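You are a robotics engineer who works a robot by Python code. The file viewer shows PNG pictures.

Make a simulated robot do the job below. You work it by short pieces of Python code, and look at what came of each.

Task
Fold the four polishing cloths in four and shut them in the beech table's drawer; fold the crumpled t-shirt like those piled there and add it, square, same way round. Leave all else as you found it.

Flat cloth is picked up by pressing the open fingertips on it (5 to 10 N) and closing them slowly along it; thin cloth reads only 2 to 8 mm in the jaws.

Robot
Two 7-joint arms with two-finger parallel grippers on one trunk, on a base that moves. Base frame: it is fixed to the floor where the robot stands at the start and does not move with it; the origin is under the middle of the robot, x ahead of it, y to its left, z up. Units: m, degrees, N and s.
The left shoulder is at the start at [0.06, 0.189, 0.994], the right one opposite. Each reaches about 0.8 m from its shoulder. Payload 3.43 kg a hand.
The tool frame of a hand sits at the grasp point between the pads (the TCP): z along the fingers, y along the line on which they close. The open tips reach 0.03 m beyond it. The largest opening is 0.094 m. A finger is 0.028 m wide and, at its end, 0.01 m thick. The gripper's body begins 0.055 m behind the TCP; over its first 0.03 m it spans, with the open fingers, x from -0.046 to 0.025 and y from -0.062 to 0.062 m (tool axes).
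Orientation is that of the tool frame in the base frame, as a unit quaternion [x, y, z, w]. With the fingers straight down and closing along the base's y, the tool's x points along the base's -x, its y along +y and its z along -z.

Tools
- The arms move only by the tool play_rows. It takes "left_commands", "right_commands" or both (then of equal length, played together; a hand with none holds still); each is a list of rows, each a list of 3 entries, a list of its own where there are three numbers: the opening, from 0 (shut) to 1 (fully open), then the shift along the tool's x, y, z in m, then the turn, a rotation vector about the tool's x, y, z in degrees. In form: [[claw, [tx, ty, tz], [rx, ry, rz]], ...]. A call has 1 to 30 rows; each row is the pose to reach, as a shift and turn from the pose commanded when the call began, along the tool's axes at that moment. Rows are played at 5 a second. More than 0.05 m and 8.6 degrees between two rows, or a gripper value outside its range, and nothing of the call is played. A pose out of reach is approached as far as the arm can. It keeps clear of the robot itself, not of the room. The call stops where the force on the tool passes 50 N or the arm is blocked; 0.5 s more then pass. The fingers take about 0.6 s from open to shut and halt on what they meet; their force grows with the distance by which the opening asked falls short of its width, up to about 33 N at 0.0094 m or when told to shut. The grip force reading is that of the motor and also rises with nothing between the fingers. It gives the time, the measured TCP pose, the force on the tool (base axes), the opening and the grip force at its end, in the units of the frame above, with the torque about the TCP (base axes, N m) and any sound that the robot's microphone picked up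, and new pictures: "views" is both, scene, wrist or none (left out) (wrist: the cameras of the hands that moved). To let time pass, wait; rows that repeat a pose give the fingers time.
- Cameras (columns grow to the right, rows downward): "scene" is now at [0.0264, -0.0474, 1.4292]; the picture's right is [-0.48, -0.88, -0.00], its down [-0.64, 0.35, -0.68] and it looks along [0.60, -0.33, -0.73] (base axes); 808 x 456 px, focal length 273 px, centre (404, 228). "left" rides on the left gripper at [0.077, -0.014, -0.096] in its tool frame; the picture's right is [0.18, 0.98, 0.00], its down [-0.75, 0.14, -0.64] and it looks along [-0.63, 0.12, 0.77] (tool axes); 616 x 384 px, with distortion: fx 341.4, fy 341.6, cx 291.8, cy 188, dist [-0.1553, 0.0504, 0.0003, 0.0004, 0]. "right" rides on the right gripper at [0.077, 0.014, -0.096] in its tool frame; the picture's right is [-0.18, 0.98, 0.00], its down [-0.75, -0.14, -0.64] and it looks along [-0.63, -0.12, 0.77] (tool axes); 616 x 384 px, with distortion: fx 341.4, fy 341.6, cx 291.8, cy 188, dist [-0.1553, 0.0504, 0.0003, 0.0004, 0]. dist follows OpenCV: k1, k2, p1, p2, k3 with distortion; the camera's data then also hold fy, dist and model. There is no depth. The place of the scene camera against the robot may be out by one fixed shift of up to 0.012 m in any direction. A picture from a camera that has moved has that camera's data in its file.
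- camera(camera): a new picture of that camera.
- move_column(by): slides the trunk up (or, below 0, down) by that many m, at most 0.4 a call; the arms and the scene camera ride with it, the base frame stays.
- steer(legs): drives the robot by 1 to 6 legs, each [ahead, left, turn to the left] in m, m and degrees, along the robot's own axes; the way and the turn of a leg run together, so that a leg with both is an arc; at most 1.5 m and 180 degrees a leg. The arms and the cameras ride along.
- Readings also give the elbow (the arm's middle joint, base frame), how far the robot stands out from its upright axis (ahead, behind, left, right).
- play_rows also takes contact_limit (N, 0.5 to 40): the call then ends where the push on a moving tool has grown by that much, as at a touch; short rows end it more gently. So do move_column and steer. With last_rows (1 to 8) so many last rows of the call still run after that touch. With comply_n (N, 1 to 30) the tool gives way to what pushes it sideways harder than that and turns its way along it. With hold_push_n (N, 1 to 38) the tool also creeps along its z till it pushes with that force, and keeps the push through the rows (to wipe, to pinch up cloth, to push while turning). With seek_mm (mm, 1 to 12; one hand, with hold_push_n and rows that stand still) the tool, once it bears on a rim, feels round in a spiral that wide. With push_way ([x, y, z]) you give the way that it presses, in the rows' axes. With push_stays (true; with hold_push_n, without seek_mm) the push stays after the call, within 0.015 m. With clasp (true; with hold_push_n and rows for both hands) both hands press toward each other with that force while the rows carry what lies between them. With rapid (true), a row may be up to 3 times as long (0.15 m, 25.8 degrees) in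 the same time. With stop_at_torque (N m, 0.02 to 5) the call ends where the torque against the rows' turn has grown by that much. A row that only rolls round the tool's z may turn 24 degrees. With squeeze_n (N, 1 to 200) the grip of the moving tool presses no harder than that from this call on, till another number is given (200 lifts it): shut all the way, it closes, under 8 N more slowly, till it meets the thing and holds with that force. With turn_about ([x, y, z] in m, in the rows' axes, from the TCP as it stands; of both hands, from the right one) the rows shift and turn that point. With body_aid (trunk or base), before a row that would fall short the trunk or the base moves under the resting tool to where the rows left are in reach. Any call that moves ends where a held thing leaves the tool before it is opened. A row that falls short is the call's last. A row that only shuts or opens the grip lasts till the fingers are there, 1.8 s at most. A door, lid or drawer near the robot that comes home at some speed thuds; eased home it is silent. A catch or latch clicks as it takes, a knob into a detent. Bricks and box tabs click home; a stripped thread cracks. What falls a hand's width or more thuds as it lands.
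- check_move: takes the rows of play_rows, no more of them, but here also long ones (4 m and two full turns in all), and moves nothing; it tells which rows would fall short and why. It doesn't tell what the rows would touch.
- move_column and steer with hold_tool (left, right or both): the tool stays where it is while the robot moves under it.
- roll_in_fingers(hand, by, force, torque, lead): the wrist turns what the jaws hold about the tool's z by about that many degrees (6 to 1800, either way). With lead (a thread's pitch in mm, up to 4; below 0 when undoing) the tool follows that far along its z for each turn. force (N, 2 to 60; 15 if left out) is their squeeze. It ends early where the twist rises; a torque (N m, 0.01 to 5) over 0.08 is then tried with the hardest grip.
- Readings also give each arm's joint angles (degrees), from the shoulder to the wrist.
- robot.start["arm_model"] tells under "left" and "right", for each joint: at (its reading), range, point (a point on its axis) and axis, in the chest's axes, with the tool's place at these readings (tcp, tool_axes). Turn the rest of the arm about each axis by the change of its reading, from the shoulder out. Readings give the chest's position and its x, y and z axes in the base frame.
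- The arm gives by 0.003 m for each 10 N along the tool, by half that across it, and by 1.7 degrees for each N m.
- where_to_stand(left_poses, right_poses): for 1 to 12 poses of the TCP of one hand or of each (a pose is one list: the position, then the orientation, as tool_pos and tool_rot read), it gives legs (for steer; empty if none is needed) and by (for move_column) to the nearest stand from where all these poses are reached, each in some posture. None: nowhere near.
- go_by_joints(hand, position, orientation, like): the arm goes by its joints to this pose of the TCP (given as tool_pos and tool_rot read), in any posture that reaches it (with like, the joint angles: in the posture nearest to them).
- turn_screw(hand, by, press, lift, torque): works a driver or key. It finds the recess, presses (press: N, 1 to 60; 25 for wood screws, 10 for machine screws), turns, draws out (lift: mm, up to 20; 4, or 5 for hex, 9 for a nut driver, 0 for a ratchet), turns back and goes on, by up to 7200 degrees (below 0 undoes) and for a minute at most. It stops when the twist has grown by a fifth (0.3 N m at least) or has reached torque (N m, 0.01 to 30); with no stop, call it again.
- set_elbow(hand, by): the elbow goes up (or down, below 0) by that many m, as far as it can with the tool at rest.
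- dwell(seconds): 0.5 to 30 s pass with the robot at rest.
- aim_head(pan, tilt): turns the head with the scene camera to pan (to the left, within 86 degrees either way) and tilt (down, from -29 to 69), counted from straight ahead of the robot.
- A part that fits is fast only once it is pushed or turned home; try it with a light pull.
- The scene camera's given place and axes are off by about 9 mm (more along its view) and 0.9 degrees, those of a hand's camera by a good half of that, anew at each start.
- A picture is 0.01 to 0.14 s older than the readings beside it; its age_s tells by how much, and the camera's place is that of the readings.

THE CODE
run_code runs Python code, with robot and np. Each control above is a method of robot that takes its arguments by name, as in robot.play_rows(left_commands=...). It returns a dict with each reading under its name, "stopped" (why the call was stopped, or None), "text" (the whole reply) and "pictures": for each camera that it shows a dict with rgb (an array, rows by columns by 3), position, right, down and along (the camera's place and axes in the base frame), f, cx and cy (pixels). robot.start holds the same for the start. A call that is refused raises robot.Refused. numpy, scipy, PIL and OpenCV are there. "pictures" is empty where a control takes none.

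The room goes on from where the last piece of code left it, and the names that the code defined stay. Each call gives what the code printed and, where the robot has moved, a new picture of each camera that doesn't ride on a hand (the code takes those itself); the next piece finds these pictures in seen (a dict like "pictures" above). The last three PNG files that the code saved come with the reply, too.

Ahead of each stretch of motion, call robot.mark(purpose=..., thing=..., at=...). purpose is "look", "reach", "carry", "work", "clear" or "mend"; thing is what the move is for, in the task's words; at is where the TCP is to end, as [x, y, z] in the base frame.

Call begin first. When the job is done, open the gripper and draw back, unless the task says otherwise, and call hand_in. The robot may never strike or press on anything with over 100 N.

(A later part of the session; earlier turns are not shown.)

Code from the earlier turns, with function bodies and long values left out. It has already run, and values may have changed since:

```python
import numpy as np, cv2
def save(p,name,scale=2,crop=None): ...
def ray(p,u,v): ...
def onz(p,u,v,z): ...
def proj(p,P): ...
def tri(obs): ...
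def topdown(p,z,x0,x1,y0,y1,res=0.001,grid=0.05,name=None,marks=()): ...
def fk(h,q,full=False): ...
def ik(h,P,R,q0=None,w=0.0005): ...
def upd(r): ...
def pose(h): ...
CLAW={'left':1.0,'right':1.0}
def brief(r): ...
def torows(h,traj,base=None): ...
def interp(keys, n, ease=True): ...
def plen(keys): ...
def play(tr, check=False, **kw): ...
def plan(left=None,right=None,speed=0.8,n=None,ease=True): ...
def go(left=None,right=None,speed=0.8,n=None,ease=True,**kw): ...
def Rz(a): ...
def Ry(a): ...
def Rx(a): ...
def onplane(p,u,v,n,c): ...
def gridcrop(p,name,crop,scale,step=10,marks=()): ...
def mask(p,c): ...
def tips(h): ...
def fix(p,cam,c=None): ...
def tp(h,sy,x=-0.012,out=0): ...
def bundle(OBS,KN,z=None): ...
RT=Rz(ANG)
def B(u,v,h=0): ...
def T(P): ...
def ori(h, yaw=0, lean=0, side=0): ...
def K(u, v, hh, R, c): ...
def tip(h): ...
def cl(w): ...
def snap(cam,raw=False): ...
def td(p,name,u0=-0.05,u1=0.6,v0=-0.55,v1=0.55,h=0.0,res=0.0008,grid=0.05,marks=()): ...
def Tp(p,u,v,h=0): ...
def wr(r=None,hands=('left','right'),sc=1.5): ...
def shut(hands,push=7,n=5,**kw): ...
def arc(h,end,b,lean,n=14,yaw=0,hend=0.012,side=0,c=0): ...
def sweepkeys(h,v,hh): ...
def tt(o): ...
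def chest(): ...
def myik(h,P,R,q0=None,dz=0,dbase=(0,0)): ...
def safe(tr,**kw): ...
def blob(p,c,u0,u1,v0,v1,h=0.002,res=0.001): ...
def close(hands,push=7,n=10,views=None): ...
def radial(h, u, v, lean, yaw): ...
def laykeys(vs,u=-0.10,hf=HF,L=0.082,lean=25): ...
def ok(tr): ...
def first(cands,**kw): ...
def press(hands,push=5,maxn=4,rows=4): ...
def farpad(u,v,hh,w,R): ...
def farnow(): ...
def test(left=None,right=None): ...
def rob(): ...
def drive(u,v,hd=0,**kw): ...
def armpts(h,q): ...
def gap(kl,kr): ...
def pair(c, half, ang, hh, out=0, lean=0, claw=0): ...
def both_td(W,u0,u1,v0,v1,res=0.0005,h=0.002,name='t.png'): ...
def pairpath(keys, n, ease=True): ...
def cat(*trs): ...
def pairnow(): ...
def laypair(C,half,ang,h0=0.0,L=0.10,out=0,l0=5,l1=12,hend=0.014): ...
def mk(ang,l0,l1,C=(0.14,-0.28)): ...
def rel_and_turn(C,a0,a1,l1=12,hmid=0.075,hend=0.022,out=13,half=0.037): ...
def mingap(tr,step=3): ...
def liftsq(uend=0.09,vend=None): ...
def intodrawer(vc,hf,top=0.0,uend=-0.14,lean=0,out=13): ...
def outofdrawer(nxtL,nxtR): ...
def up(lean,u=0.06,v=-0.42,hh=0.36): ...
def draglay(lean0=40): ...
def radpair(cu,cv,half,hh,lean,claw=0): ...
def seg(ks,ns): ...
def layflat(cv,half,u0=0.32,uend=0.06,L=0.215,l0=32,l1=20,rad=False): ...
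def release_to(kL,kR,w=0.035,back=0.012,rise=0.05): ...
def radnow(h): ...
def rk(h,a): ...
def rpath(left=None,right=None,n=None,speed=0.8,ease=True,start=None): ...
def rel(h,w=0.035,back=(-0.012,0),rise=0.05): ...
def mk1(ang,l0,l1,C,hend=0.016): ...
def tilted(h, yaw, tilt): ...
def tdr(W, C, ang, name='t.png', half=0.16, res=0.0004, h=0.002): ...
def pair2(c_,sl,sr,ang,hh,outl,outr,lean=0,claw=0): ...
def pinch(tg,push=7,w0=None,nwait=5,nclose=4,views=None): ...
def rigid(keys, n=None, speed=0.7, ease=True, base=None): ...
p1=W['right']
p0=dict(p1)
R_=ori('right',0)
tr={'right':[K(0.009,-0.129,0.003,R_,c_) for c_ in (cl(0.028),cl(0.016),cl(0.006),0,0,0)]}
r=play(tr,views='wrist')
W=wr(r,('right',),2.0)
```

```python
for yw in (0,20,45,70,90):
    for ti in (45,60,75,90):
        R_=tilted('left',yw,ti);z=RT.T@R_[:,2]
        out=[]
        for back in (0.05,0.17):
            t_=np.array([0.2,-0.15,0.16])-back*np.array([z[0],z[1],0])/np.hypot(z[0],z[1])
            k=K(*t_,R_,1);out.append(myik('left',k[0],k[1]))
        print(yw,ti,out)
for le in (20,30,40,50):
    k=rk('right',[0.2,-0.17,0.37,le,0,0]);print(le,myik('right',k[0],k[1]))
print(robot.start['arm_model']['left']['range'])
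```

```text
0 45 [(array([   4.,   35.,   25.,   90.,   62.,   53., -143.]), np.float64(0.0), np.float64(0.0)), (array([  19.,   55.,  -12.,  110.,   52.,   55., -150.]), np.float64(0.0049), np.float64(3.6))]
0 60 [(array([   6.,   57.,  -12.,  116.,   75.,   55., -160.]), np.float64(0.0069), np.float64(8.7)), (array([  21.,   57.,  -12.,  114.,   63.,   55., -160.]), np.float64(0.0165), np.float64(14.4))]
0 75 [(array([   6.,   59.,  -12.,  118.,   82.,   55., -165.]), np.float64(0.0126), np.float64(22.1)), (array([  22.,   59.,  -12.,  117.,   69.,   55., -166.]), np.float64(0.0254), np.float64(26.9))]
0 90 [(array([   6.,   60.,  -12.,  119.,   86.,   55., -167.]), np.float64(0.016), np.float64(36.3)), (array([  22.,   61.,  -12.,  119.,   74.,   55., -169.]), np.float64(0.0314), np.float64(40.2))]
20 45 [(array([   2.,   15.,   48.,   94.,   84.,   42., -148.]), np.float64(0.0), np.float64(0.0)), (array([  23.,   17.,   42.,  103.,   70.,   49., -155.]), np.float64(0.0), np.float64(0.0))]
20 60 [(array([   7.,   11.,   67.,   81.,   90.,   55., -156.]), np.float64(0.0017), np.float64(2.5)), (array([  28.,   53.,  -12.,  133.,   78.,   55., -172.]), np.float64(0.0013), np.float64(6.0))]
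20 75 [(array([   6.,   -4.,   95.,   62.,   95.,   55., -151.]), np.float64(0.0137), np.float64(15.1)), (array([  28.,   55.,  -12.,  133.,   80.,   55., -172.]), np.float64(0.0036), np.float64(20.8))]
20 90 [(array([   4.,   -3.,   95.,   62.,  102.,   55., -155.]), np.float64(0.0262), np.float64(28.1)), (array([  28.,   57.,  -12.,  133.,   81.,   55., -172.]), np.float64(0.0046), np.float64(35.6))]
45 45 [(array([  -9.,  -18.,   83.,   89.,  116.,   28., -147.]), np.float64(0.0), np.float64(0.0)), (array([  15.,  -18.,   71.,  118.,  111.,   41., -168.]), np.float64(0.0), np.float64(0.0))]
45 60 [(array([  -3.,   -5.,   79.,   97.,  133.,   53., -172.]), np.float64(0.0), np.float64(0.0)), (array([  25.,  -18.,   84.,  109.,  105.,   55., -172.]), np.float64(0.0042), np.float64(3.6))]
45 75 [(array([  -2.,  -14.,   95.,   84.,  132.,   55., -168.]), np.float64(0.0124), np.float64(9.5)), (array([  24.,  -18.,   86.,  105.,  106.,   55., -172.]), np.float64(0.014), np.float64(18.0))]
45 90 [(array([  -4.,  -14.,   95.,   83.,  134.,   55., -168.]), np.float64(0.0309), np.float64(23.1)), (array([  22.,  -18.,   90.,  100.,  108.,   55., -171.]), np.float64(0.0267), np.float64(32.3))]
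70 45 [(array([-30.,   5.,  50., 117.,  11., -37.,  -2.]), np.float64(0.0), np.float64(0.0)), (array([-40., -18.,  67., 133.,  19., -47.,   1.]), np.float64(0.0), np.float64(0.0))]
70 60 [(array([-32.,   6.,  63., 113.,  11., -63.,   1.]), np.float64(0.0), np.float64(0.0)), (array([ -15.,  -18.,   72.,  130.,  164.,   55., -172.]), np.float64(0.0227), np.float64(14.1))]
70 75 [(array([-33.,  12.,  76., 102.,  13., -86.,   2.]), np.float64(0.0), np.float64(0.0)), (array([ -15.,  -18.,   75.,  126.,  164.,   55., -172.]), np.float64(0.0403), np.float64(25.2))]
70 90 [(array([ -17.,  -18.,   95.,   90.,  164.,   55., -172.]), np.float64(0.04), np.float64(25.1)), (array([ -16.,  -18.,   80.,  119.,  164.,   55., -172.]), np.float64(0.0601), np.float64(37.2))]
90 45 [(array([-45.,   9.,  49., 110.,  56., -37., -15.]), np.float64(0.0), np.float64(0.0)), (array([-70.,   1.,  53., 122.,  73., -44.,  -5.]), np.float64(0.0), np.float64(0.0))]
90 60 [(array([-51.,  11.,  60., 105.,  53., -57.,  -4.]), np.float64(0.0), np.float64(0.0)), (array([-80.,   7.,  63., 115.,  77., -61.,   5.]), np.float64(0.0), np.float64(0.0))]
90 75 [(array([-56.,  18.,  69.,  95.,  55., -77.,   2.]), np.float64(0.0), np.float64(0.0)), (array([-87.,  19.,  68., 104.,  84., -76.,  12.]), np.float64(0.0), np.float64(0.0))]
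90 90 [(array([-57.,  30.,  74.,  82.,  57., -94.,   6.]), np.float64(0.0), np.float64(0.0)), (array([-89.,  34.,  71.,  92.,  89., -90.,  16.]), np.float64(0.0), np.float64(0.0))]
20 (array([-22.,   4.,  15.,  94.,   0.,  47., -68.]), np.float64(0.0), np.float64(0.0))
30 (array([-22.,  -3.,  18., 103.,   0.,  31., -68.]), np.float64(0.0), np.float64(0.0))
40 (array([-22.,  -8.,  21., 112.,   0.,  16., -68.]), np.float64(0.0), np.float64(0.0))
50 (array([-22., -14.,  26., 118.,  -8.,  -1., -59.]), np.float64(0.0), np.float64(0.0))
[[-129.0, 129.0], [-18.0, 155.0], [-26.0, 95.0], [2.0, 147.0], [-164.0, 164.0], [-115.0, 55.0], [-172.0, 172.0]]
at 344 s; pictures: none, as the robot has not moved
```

```python
robot.mark(purpose='work',thing='yellow polishing cloth: hang it by a corner to spread it',at=list(map(float,B(0.30,-0.18,0.42))))
def mk(yw):
    return rpath(left=[[0.12,0.13,0.17,20,25,cl(0.04)],[0.12,0.05,0.19,50,55,cl(0.06)],[0.135,-0.075,0.20,70,67,cl(0.07)]],
             right=[[0.04,-0.125,0.06,4,0,0],[0.13,-0.14,0.20,18,10,0],[0.24,-0.17,0.34,35,30,0],[0.30,-0.18,0.40,45,yw,0]],n=22)
tr=mk(45);print(mingap(tr))
r=first([tr],views='both')
if r:
    W=wr(r,('left','right'),1.5);S=fix(r['pictures']['scene'],'scene');save(S,'s.png',4,(300,60,520,300))
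```

```text
0.14
0 left hand would fall short: row 22 (row 22: the arm would meet the robot's body; short by 0.004 m and 1.0 degrees; the last pose is in reach with the trunk moved by -0.05 m; with body_aid the robot looks for a place from which the rows are in reach)
NOT PLAYED
at 344 s; pictures: scene
```

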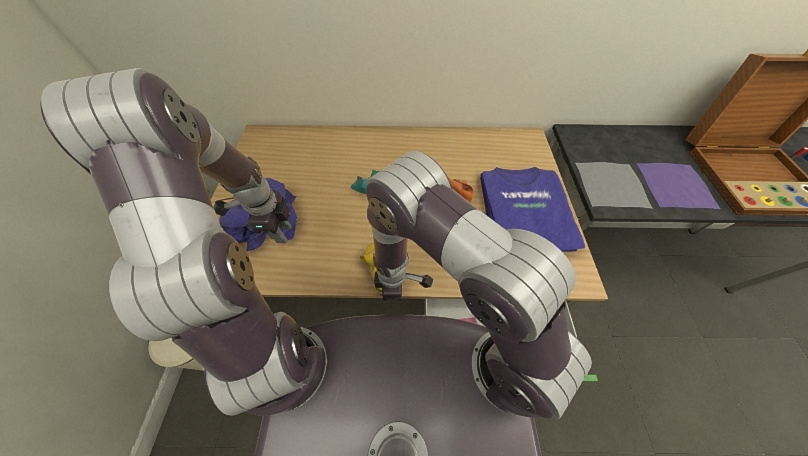

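```python
def mk(yw,lu=0.17,lv=-0.05,le=68):
    return rpath(left=[[0.13,0.13,0.17,20,25,cl(0.04)],[0.14,0.05,0.19,48,55,cl(0.06)],[lu,lv,0.20,le,72,cl(0.07)]],
             right=[[0.04,-0.125,0.06,4,0,0],[0.13,-0.135,0.20,18,10,0],[0.25,-0.14,0.34,35,30,0],[0.33,-0.14,0.41,48,yw,0]],n=22)
c_=[mk(45),mk(45,0.19,-0.05,65)];print([mingap(t) for t in c_])
r=first(c_,views='both')
if r:
    W=wr(r,('left','right'),1.5);S=fix(r['pictures']['scene'],'scene');save(S,'s.png',4,(300,60,520,300))
```

```text
[np.float64(0.14), np.float64(0.139)]
variant 0
t=348.5 stop=None 
 left p=[ 0.7872 -0.0873  1.0129] F=[-0.3, -0.3, 0.4] w=0.0686 g=0.1 q=[-12.9, 2.3, 61.3, 122.8, -0.8, -74.2, -4.7]
 right p=[ 0.9435 -0.2048  1.2327] F=[-0.2, 0.8, 0.0] w=0.0023 g=32.9 q=[-20.5, 15.0, 7.9, 91.6, -0.8, 17.1, -114.2] 
 base [0.3672, -0.1561, -5.3] chest [0.371, -0.1577, 1.1651] out [0.61, 0.25, 0.27, 0.27] left joints allow a turn about the tool's z of: [160.0, -170.0] right joints allow a turn about the tool's z of: [280.0, -50.0]
tips [ 0.1695 -0.0505  0.1996] [ 0.3295 -0.1396  0.4107]
at 349 s; pictures: scene, w.png, s.png
```

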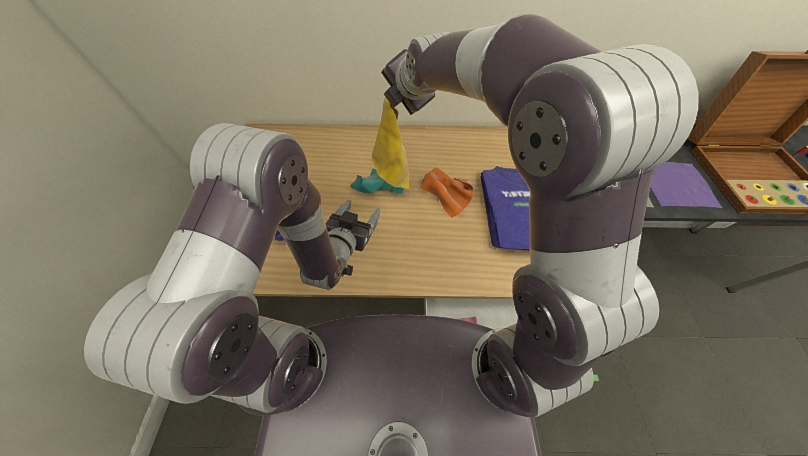

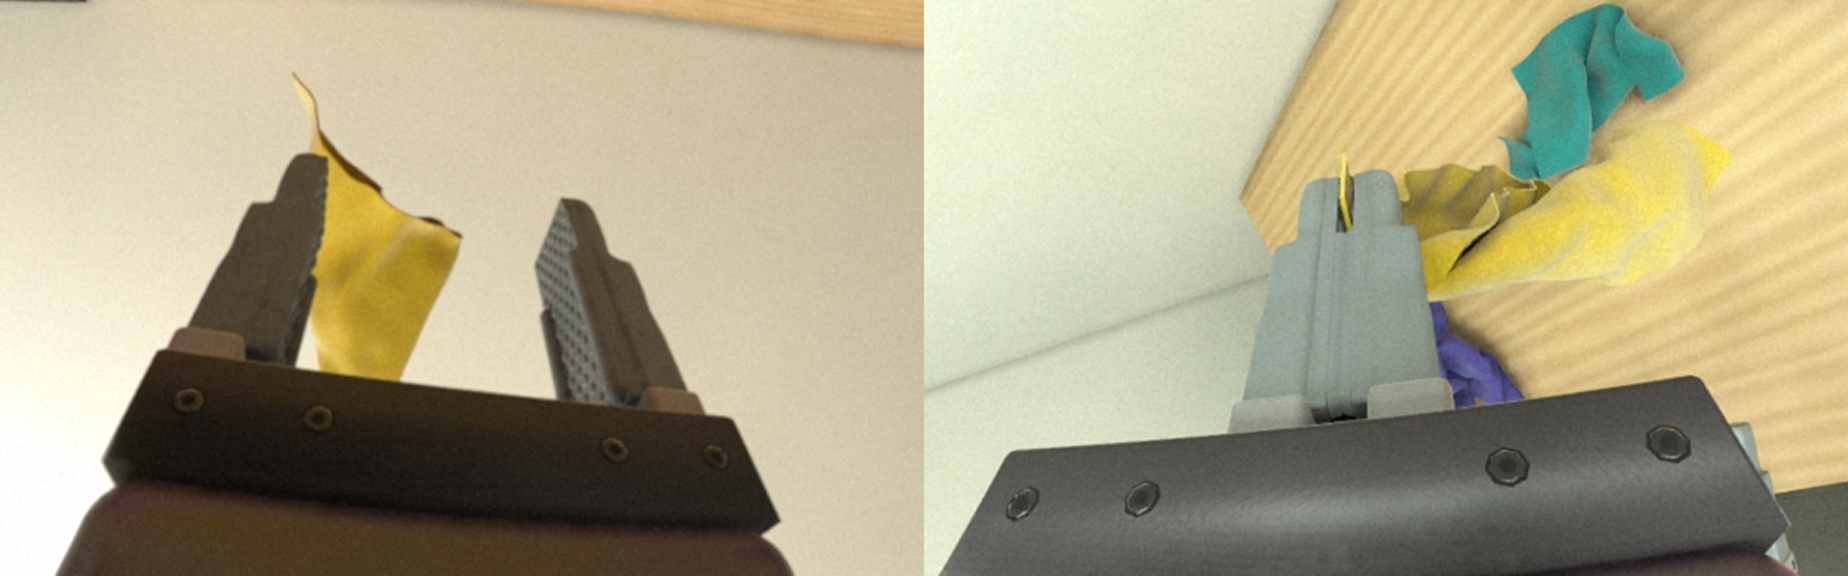

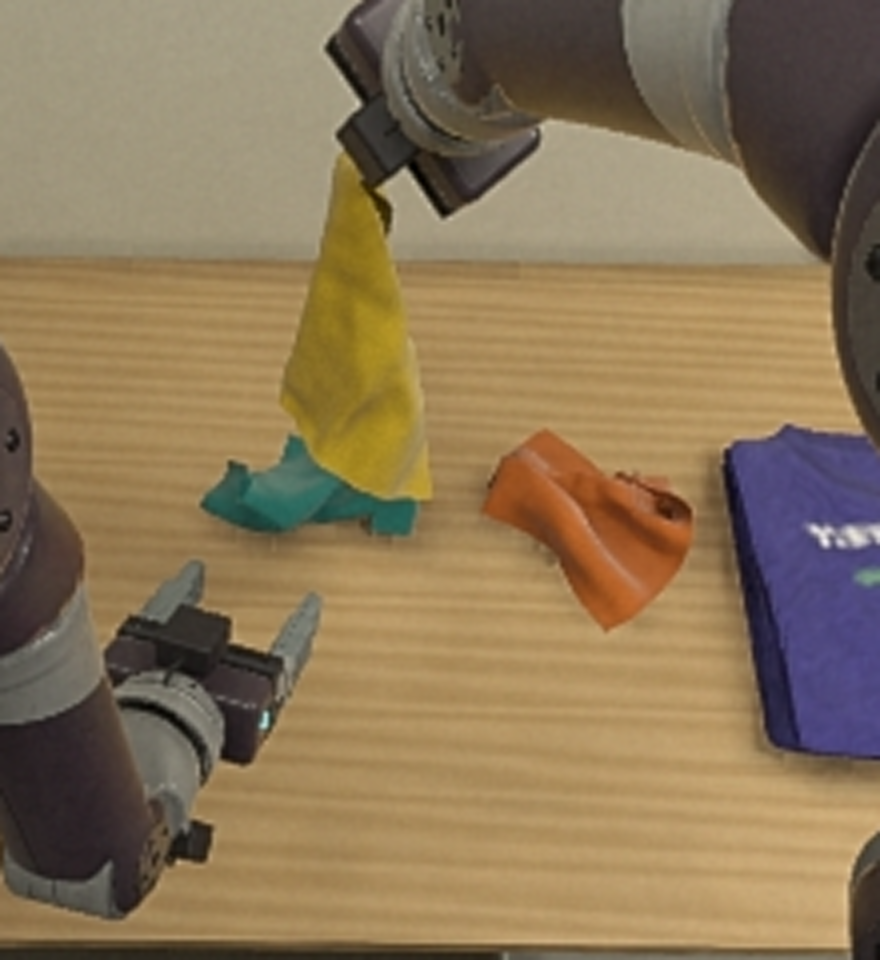

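```python
gridcrop(W['right'],'a.png',(300,60,560,220),5,20)
gridcrop(W['left'],'b.png',(170,30,340,260),4,20)
X,e=tri([(W['left'],196,48.5),(W['right'],538,103),(S,407.3,184.5)]);print(T(X),e)
```

```text
[ 0.2914 -0.1657  0.1546] [array([-10.5,  -4.5]), array([-6.4,  2. ]), array([-0.9, -1. ])]
at 349 s; pictures: a.png, b.png
```

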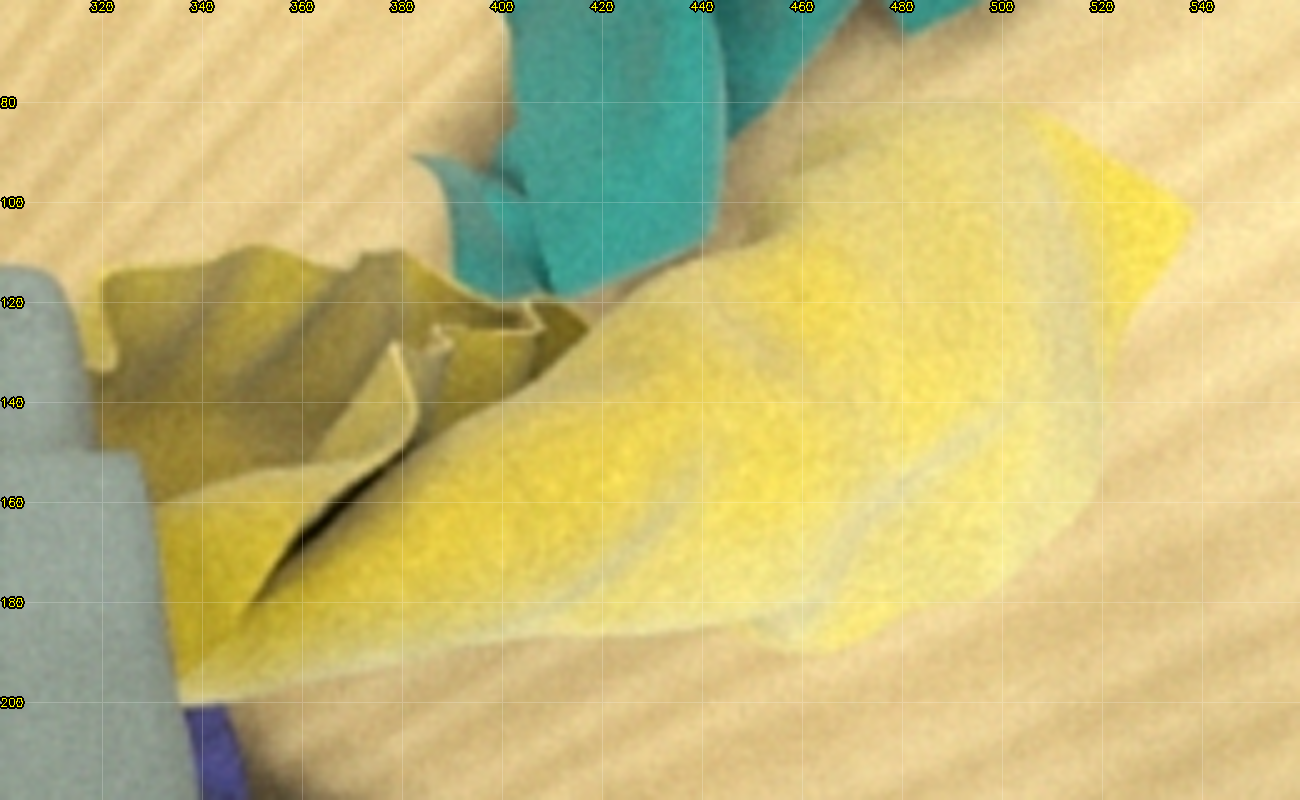

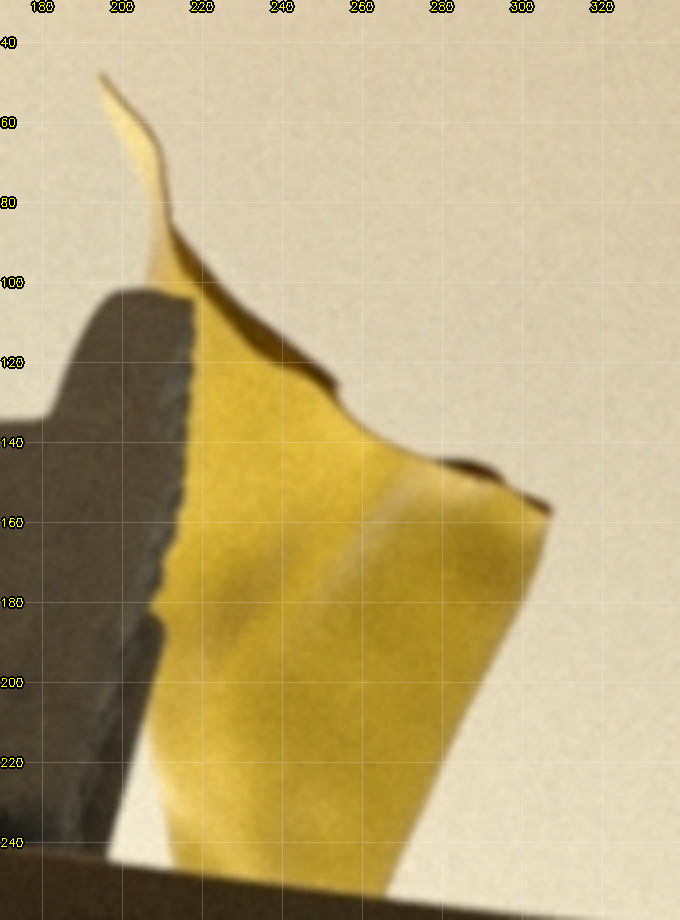

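```python
W=wr(None,('left','right'),1.5);S=snap('scene')
gridcrop(W['right'],'a.png',(300,60,560,220),5,20)
gridcrop(S,'b.png',(355,85,425,200),9,10)
```

```text
at 350 s; pictures: w.png, a.png, b.png
```

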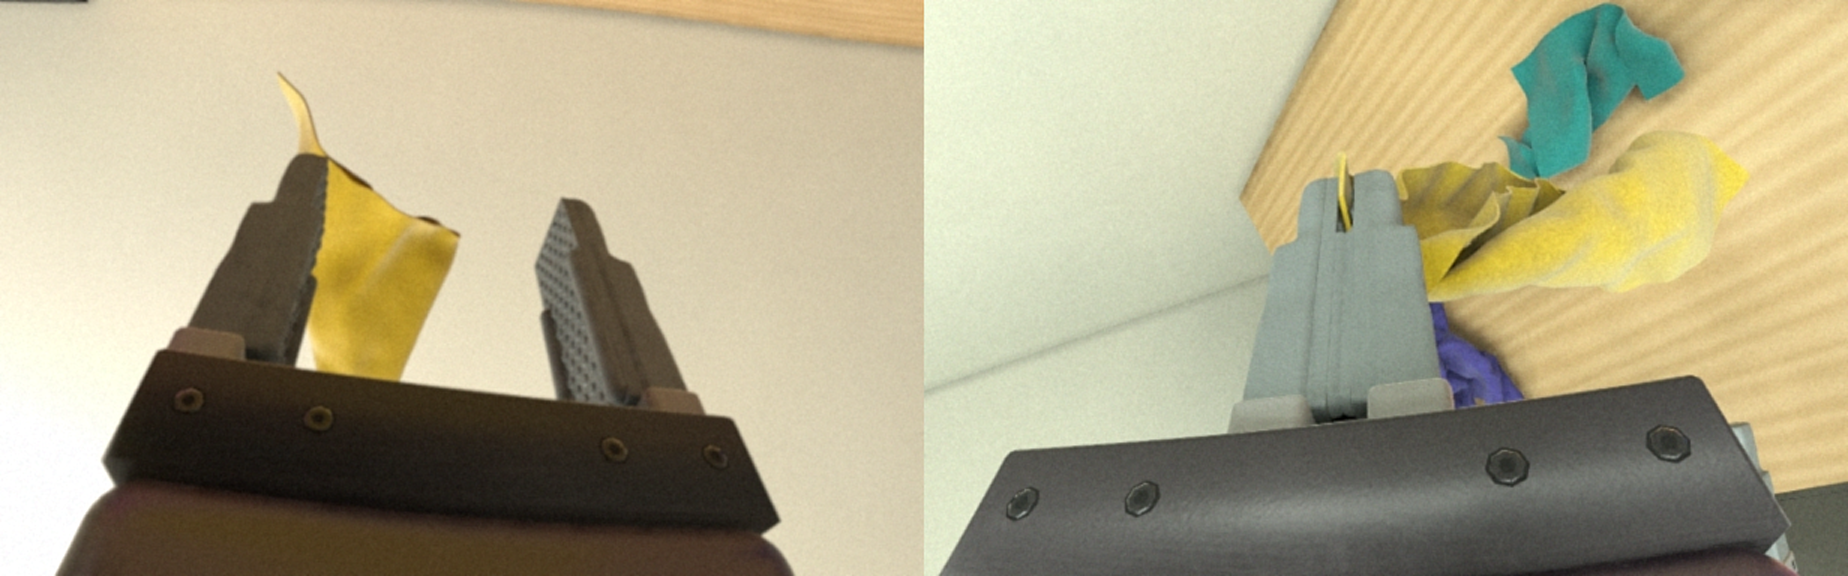

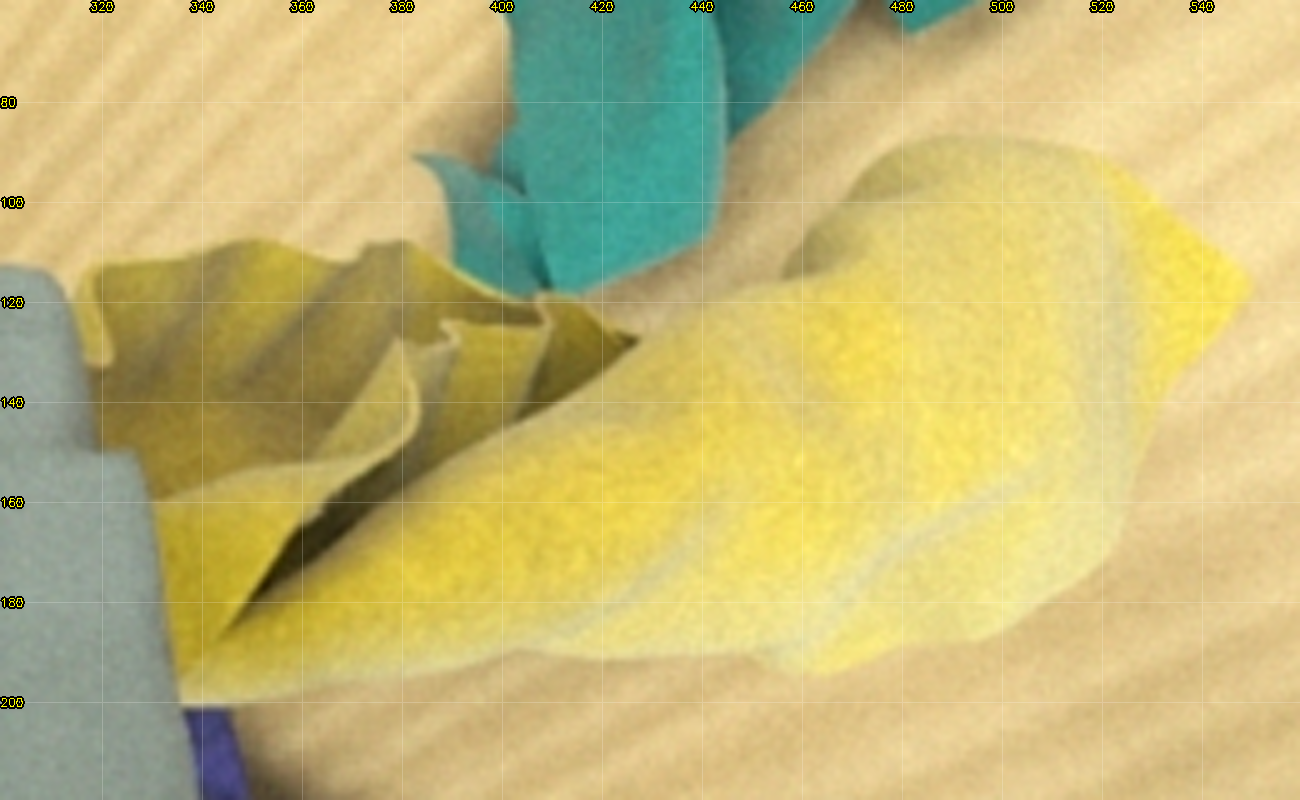

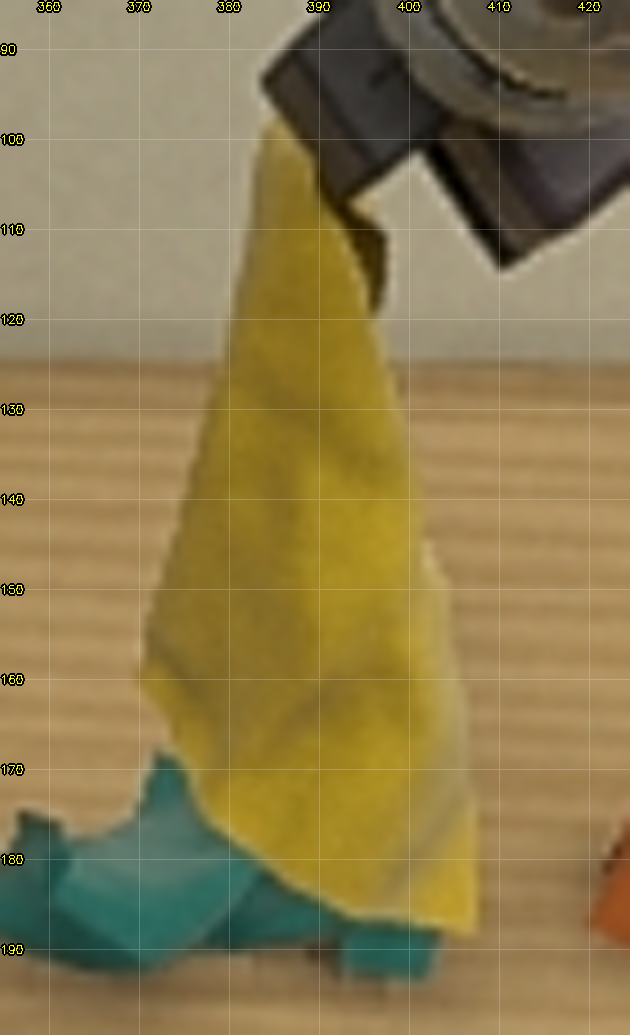

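```python
for obs in ([(W['left'],185.5,47.5),(W['right'],550,117.5),(S,407.5,188)],[(W['left'],306,156),(S,370,160)],[(W['left'],306,156),(W['right'],427,128)],[(S,370,160),(W['right'],427,128)]):
    X,e=tri(obs);print(T(X),e,'dist from tip',np.linalg.norm(T(X)-tip('right')),'in right',proj(W['right'],X),'in scene',proj(S,X),'left',proj(W['left'],X))
for px in [(427,128),(408,119),(380,108),(350,108),(320,113),(380,128),(389,124)]:
    print(px,[np.round(Tp(W['right'],*px,h_),3) for h_ in (0.35,0.28,0.21)])
```

```text
[ 0.2753 -0.1663  0.1562] [array([-10.6,  -3.6]), array([-6.7,  1. ]), array([-0.9, -0.7])] dist from tip 0.26159305910164016 in right [543.3344 118.5216] in scene [406.5946 187.3269] left [174.8529  43.8932]
[ 0.3061 -0.0615  0.237 ] [array([-2.7, -1. ]), array([-0.9, -0.2])] dist from tip 0.19193494319163806 in right [399.3372 174.5163] in scene [369.1237 159.7825] left [303.281  154.9701]
[ 0.3257 -0.0825  0.232 ] [array([-21.3, -13.6]), array([-21.8,  15.2])] dist from tip 0.18770755796043162 in right [405.1764 143.1515] in scene [377.2081 156.0818] left [284.6969 142.4005]
[ 0.336  -0.0721  0.194 ] [array([4.9, 3.1]), array([-16.5,   5.7])] dist from tip 0.22708450764796106 in right [410.4934 133.7197] in scene [374.9287 163.1155] left [302.1247 101.0885]
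(427, 128) [array([ 0.305, -0.164,  0.35 ]), array([ 0.316, -0.131,  0.28 ]), array([ 0.327, -0.097,  0.21 ])]
(408, 119) [array([ 0.314, -0.159,  0.35 ]), array([ 0.33 , -0.123,  0.28 ]), array([ 0.345, -0.088,  0.21 ])]
(380, 108) [array([ 0.329, -0.15 ,  0.35 ]), array([ 0.351, -0.11 ,  0.28 ]), array([ 0.373, -0.071,  0.21 ])]
(350, 108) [array([ 0.341, -0.135,  0.35 ]), array([ 0.369, -0.089,  0.28 ]), array([ 0.397, -0.042,  0.21 ])]
(320, 113) [array([ 0.354, -0.115,  0.35 ]), array([ 0.387, -0.06 ,  0.28 ]), array([ 0.42 , -0.005,  0.21 ])]
(380, 128) [array([ 0.321, -0.143,  0.35 ]), array([ 0.339, -0.1  ,  0.28 ]), array([ 0.358, -0.057,  0.21 ])]
(389, 124) [array([ 0.319, -0.149,  0.35 ]), array([ 0.337, -0.108,  0.28 ]), array([ 0.354, -0.068,  0.21 ])]
at 350 s; pictures: none, as the robot has not moved
```

```python
robot.mark(purpose='work',thing='yellow polishing cloth: turn its free corners to the left hand',at=list(map(float,B(0.31,-0.13,0.43))))
def rollpath(h,y0,y1,n,end):
    a=radnow(h);out=[]
    for i in range(1,n+1):
        t=i/n;t=0.6*t+0.4*(3*t*t-2*t**3)
        out.append(rk(h,[*(np.array(a[:4])+(np.array(end)-a[:4])*t),y0+(y1-y0)*t,CLAW[h]]))
    return {h:out}
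print(radnow('right'))
# pure roll rows may be 24 degrees: roll only
P_,R_=pose('right')
tr={'right':[(P_,R_@Rz(200*(0.6*t+0.4*(3*t*t-2*t**3))),0) for t in np.arange(1,14)/13]}
r=first([tr])
r=upd(robot.dwell(seconds=1.5))
W=wr(None,('left','right'),1.5);S=snap('scene');gridcrop(S,'b.png',(345,85,435,200),9,10)
```

```text
[np.float64(0.32945470849157377), np.float64(-0.13961603073282142), np.float64(0.4107341901379912), np.float64(48.27718370289273), np.float64(45.388591908814554), np.float64(0.0)]
0 right hand would fall short: row 12, 13 (row 12: joint 7 at its end (1 is at the shoulder); short by 0.002 m and 108.0 degrees; another posture of the arm reaches the last pose; with body_aid the robot looks for a place from which the rows are in reach)
NOT PLAYED
at 352 s; pictures: scene, w.png, b.png
```

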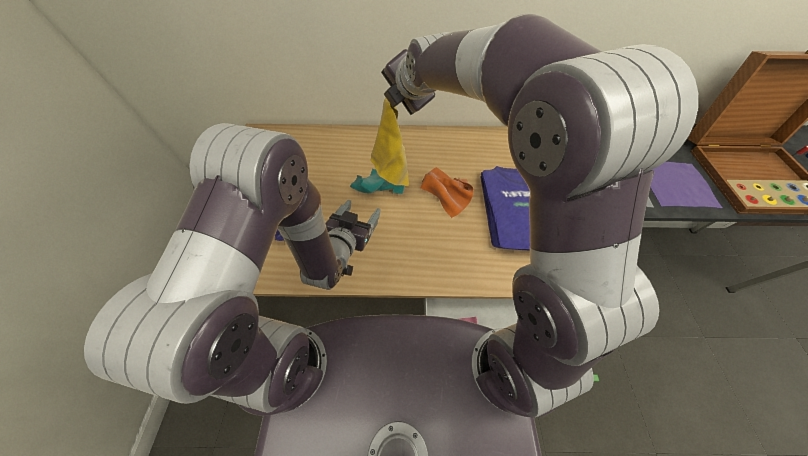

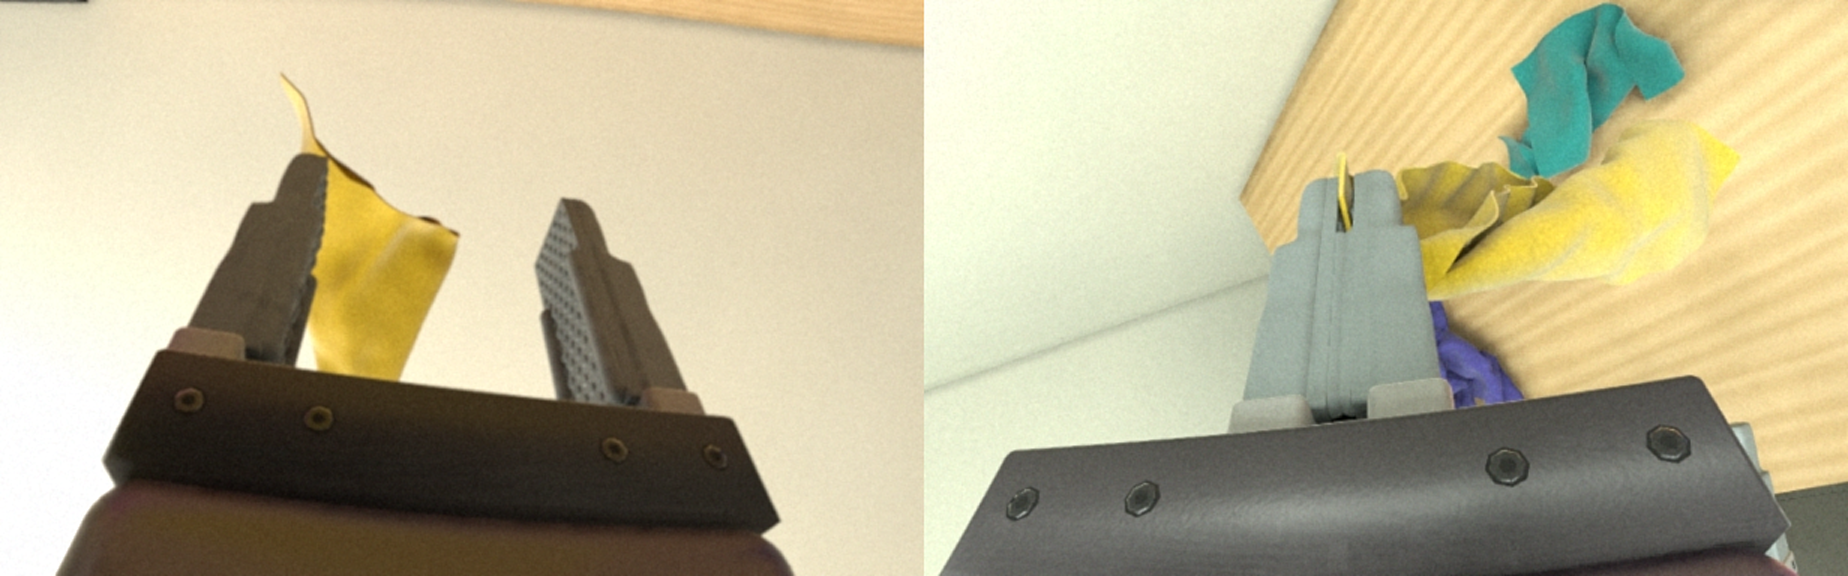

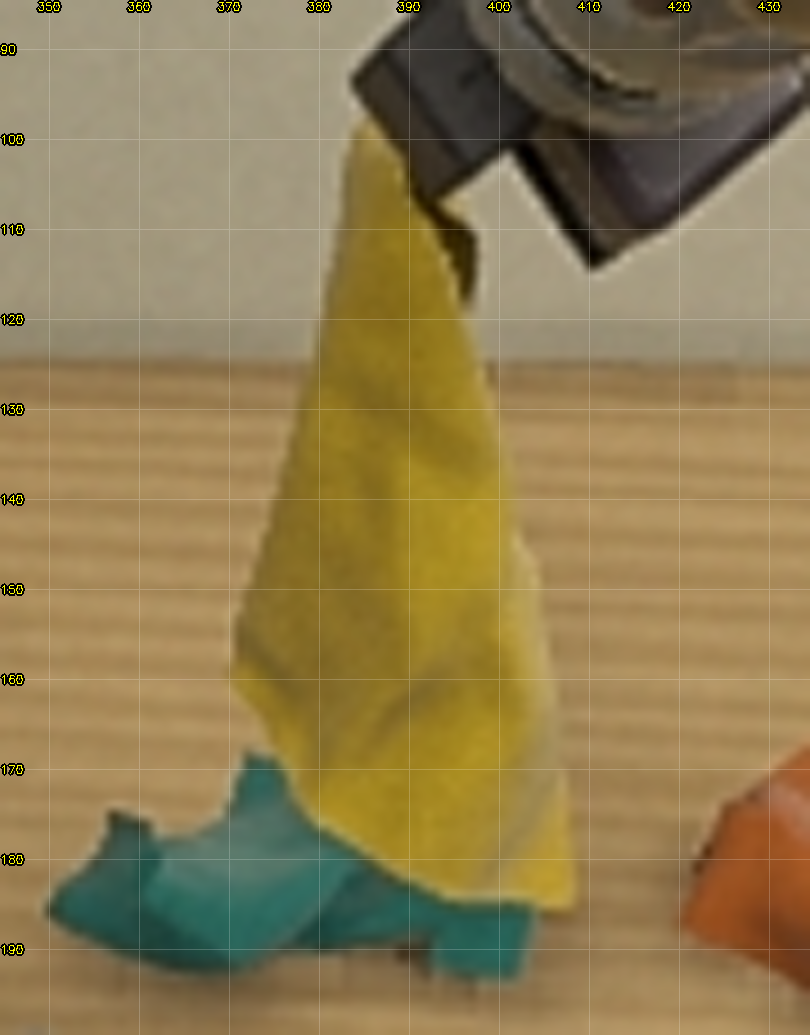

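```python
def rollrows(h,deg,n): return [[float(CLAW[h]),[0,0,0],[0,0,float(deg*(0.5*t+0.5*(3*t*t-2*t**3)))]] for t in np.arange(1,n+1)/n]
rows=rollrows('right',190,14)
c_=robot.check_move(right_commands=rows)['text'];print(c_)
if 'every row is in reach' in c_:
    r=upd(robot.play_rows(right_commands=rows));brief(r)
    W=wr(None,('left','right'),1.5);S=snap('scene');gridcrop(S,'b.png',(345,85,435,200),9,10)
```

```text
every row is in reach
t=355.3 stop=None 
 left p=[ 0.7873 -0.0878  1.0134] F=[-0.4, -0.6, 0.4] w=0.0686 g=0.0 q=[-13.1, 2.3, 61.2, 122.8, -0.6, -74.1, -4.7]
 right p=[ 0.9426 -0.2045  1.2327] F=[0.0, 0.7, 0.2] w=0.0023 g=32.6 q=[-20.5, 14.6, 8.7, 91.2, -0.3, 17.3, 75.6] 
 base [0.3672, -0.1561, -5.3] chest [0.3708, -0.1577, 1.1651] out [0.61, 0.25, 0.27, 0.27] right joints allow a turn about the tool's z of: [90.0, -240.0]
at 357 s; pictures: scene, w.png, b.png
```

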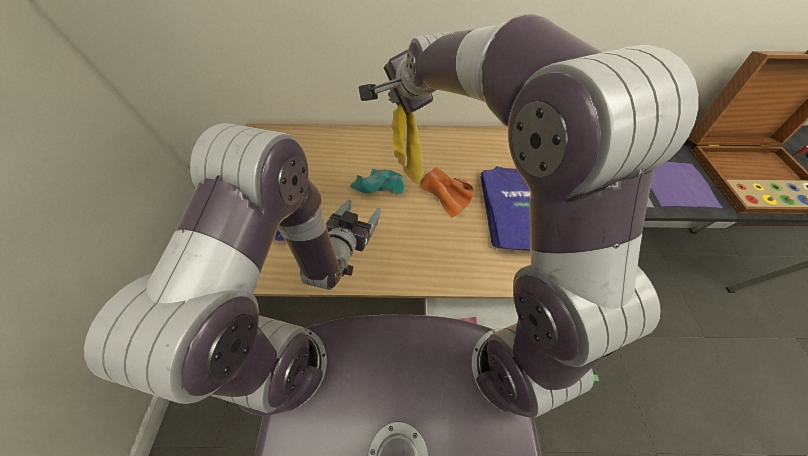

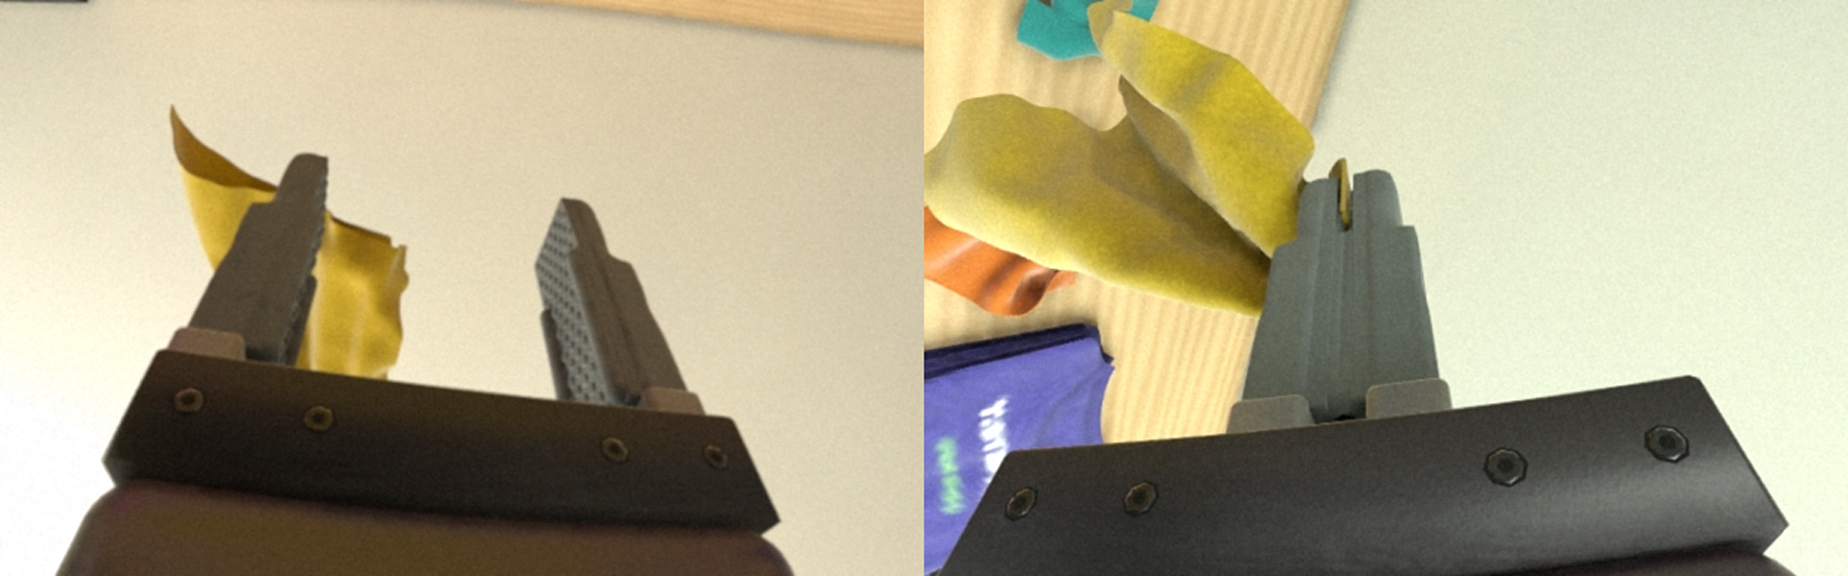

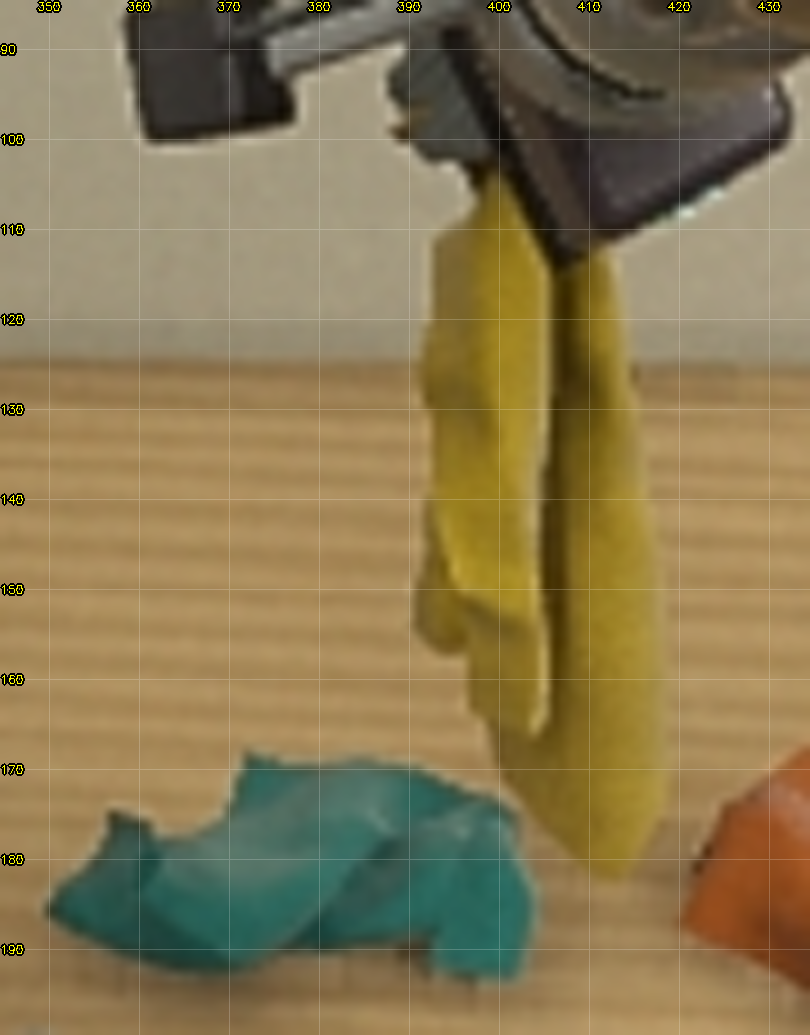

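```python
W=wr(None,('left','right'),1.5);S=snap('scene')
gridcrop(W['left'],'a.png',(190,110,300,260),7,10)
gridcrop(W['right'],'b.png',(0,0,300,220),4.5,20)
gridcrop(S,'c.png',(380,95,430,190),10,10)
```

```text
at 360 s; pictures: a.png, b.png, c.png
```

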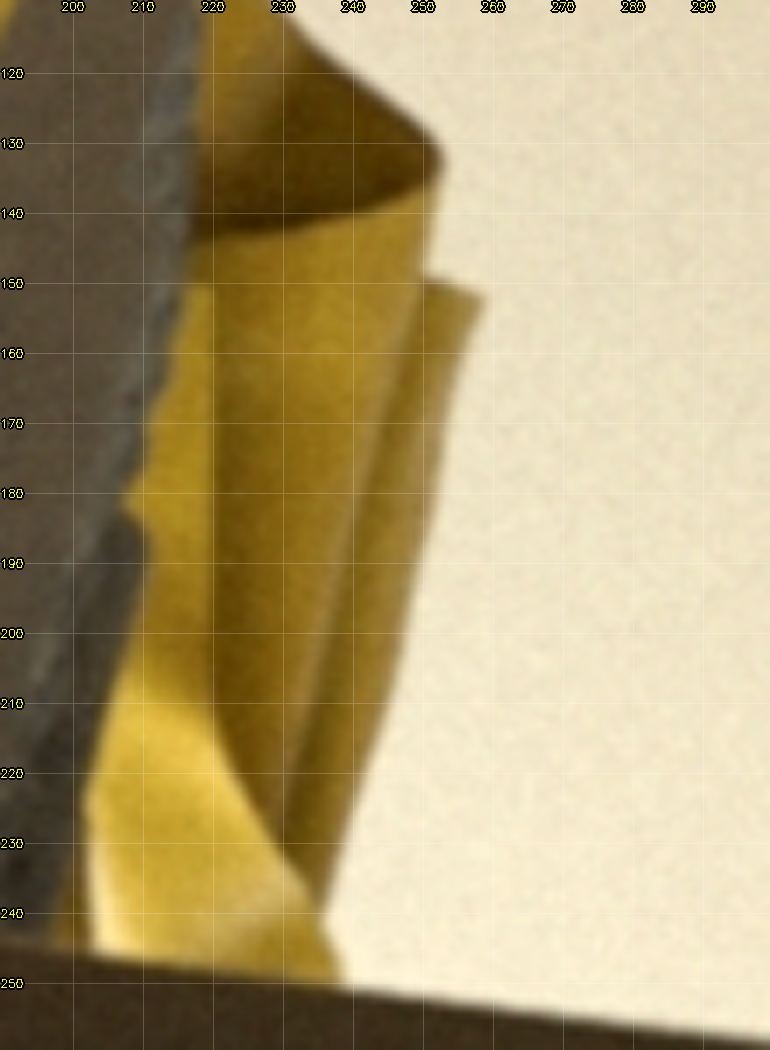

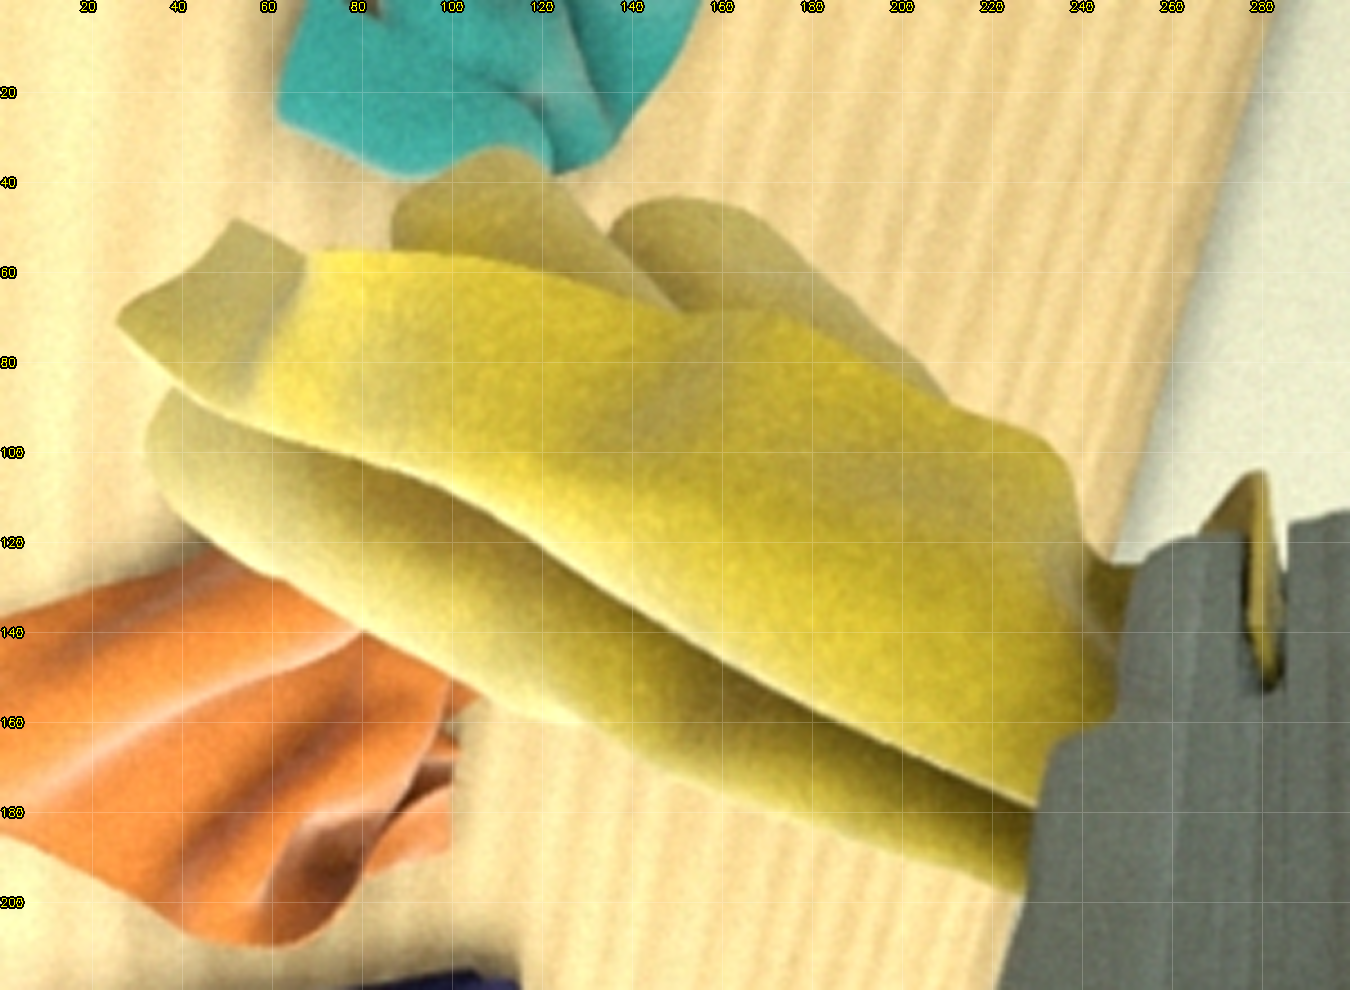

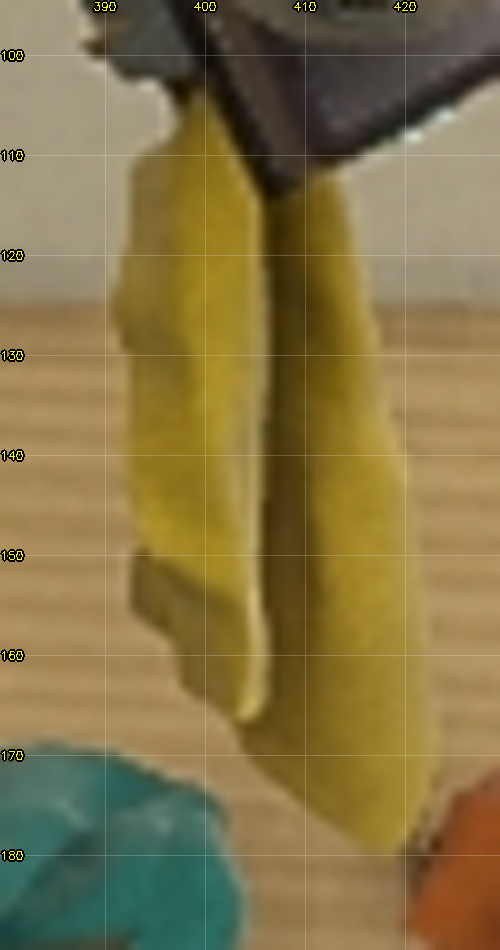

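```python
r=upd(robot.dwell(seconds=8))
W=wr(None,('left','right'),1.5);S=snap('scene')
gridcrop(W['left'],'a.png',(160,90,300,260),6,10)
gridcrop(W['right'],'b.png',(0,0,300,220),4.5,20)
gridcrop(S,'c.png',(380,95,430,190),10,10)
```

```text
at 368 s; pictures: scene, a.png, b.png, c.png
```

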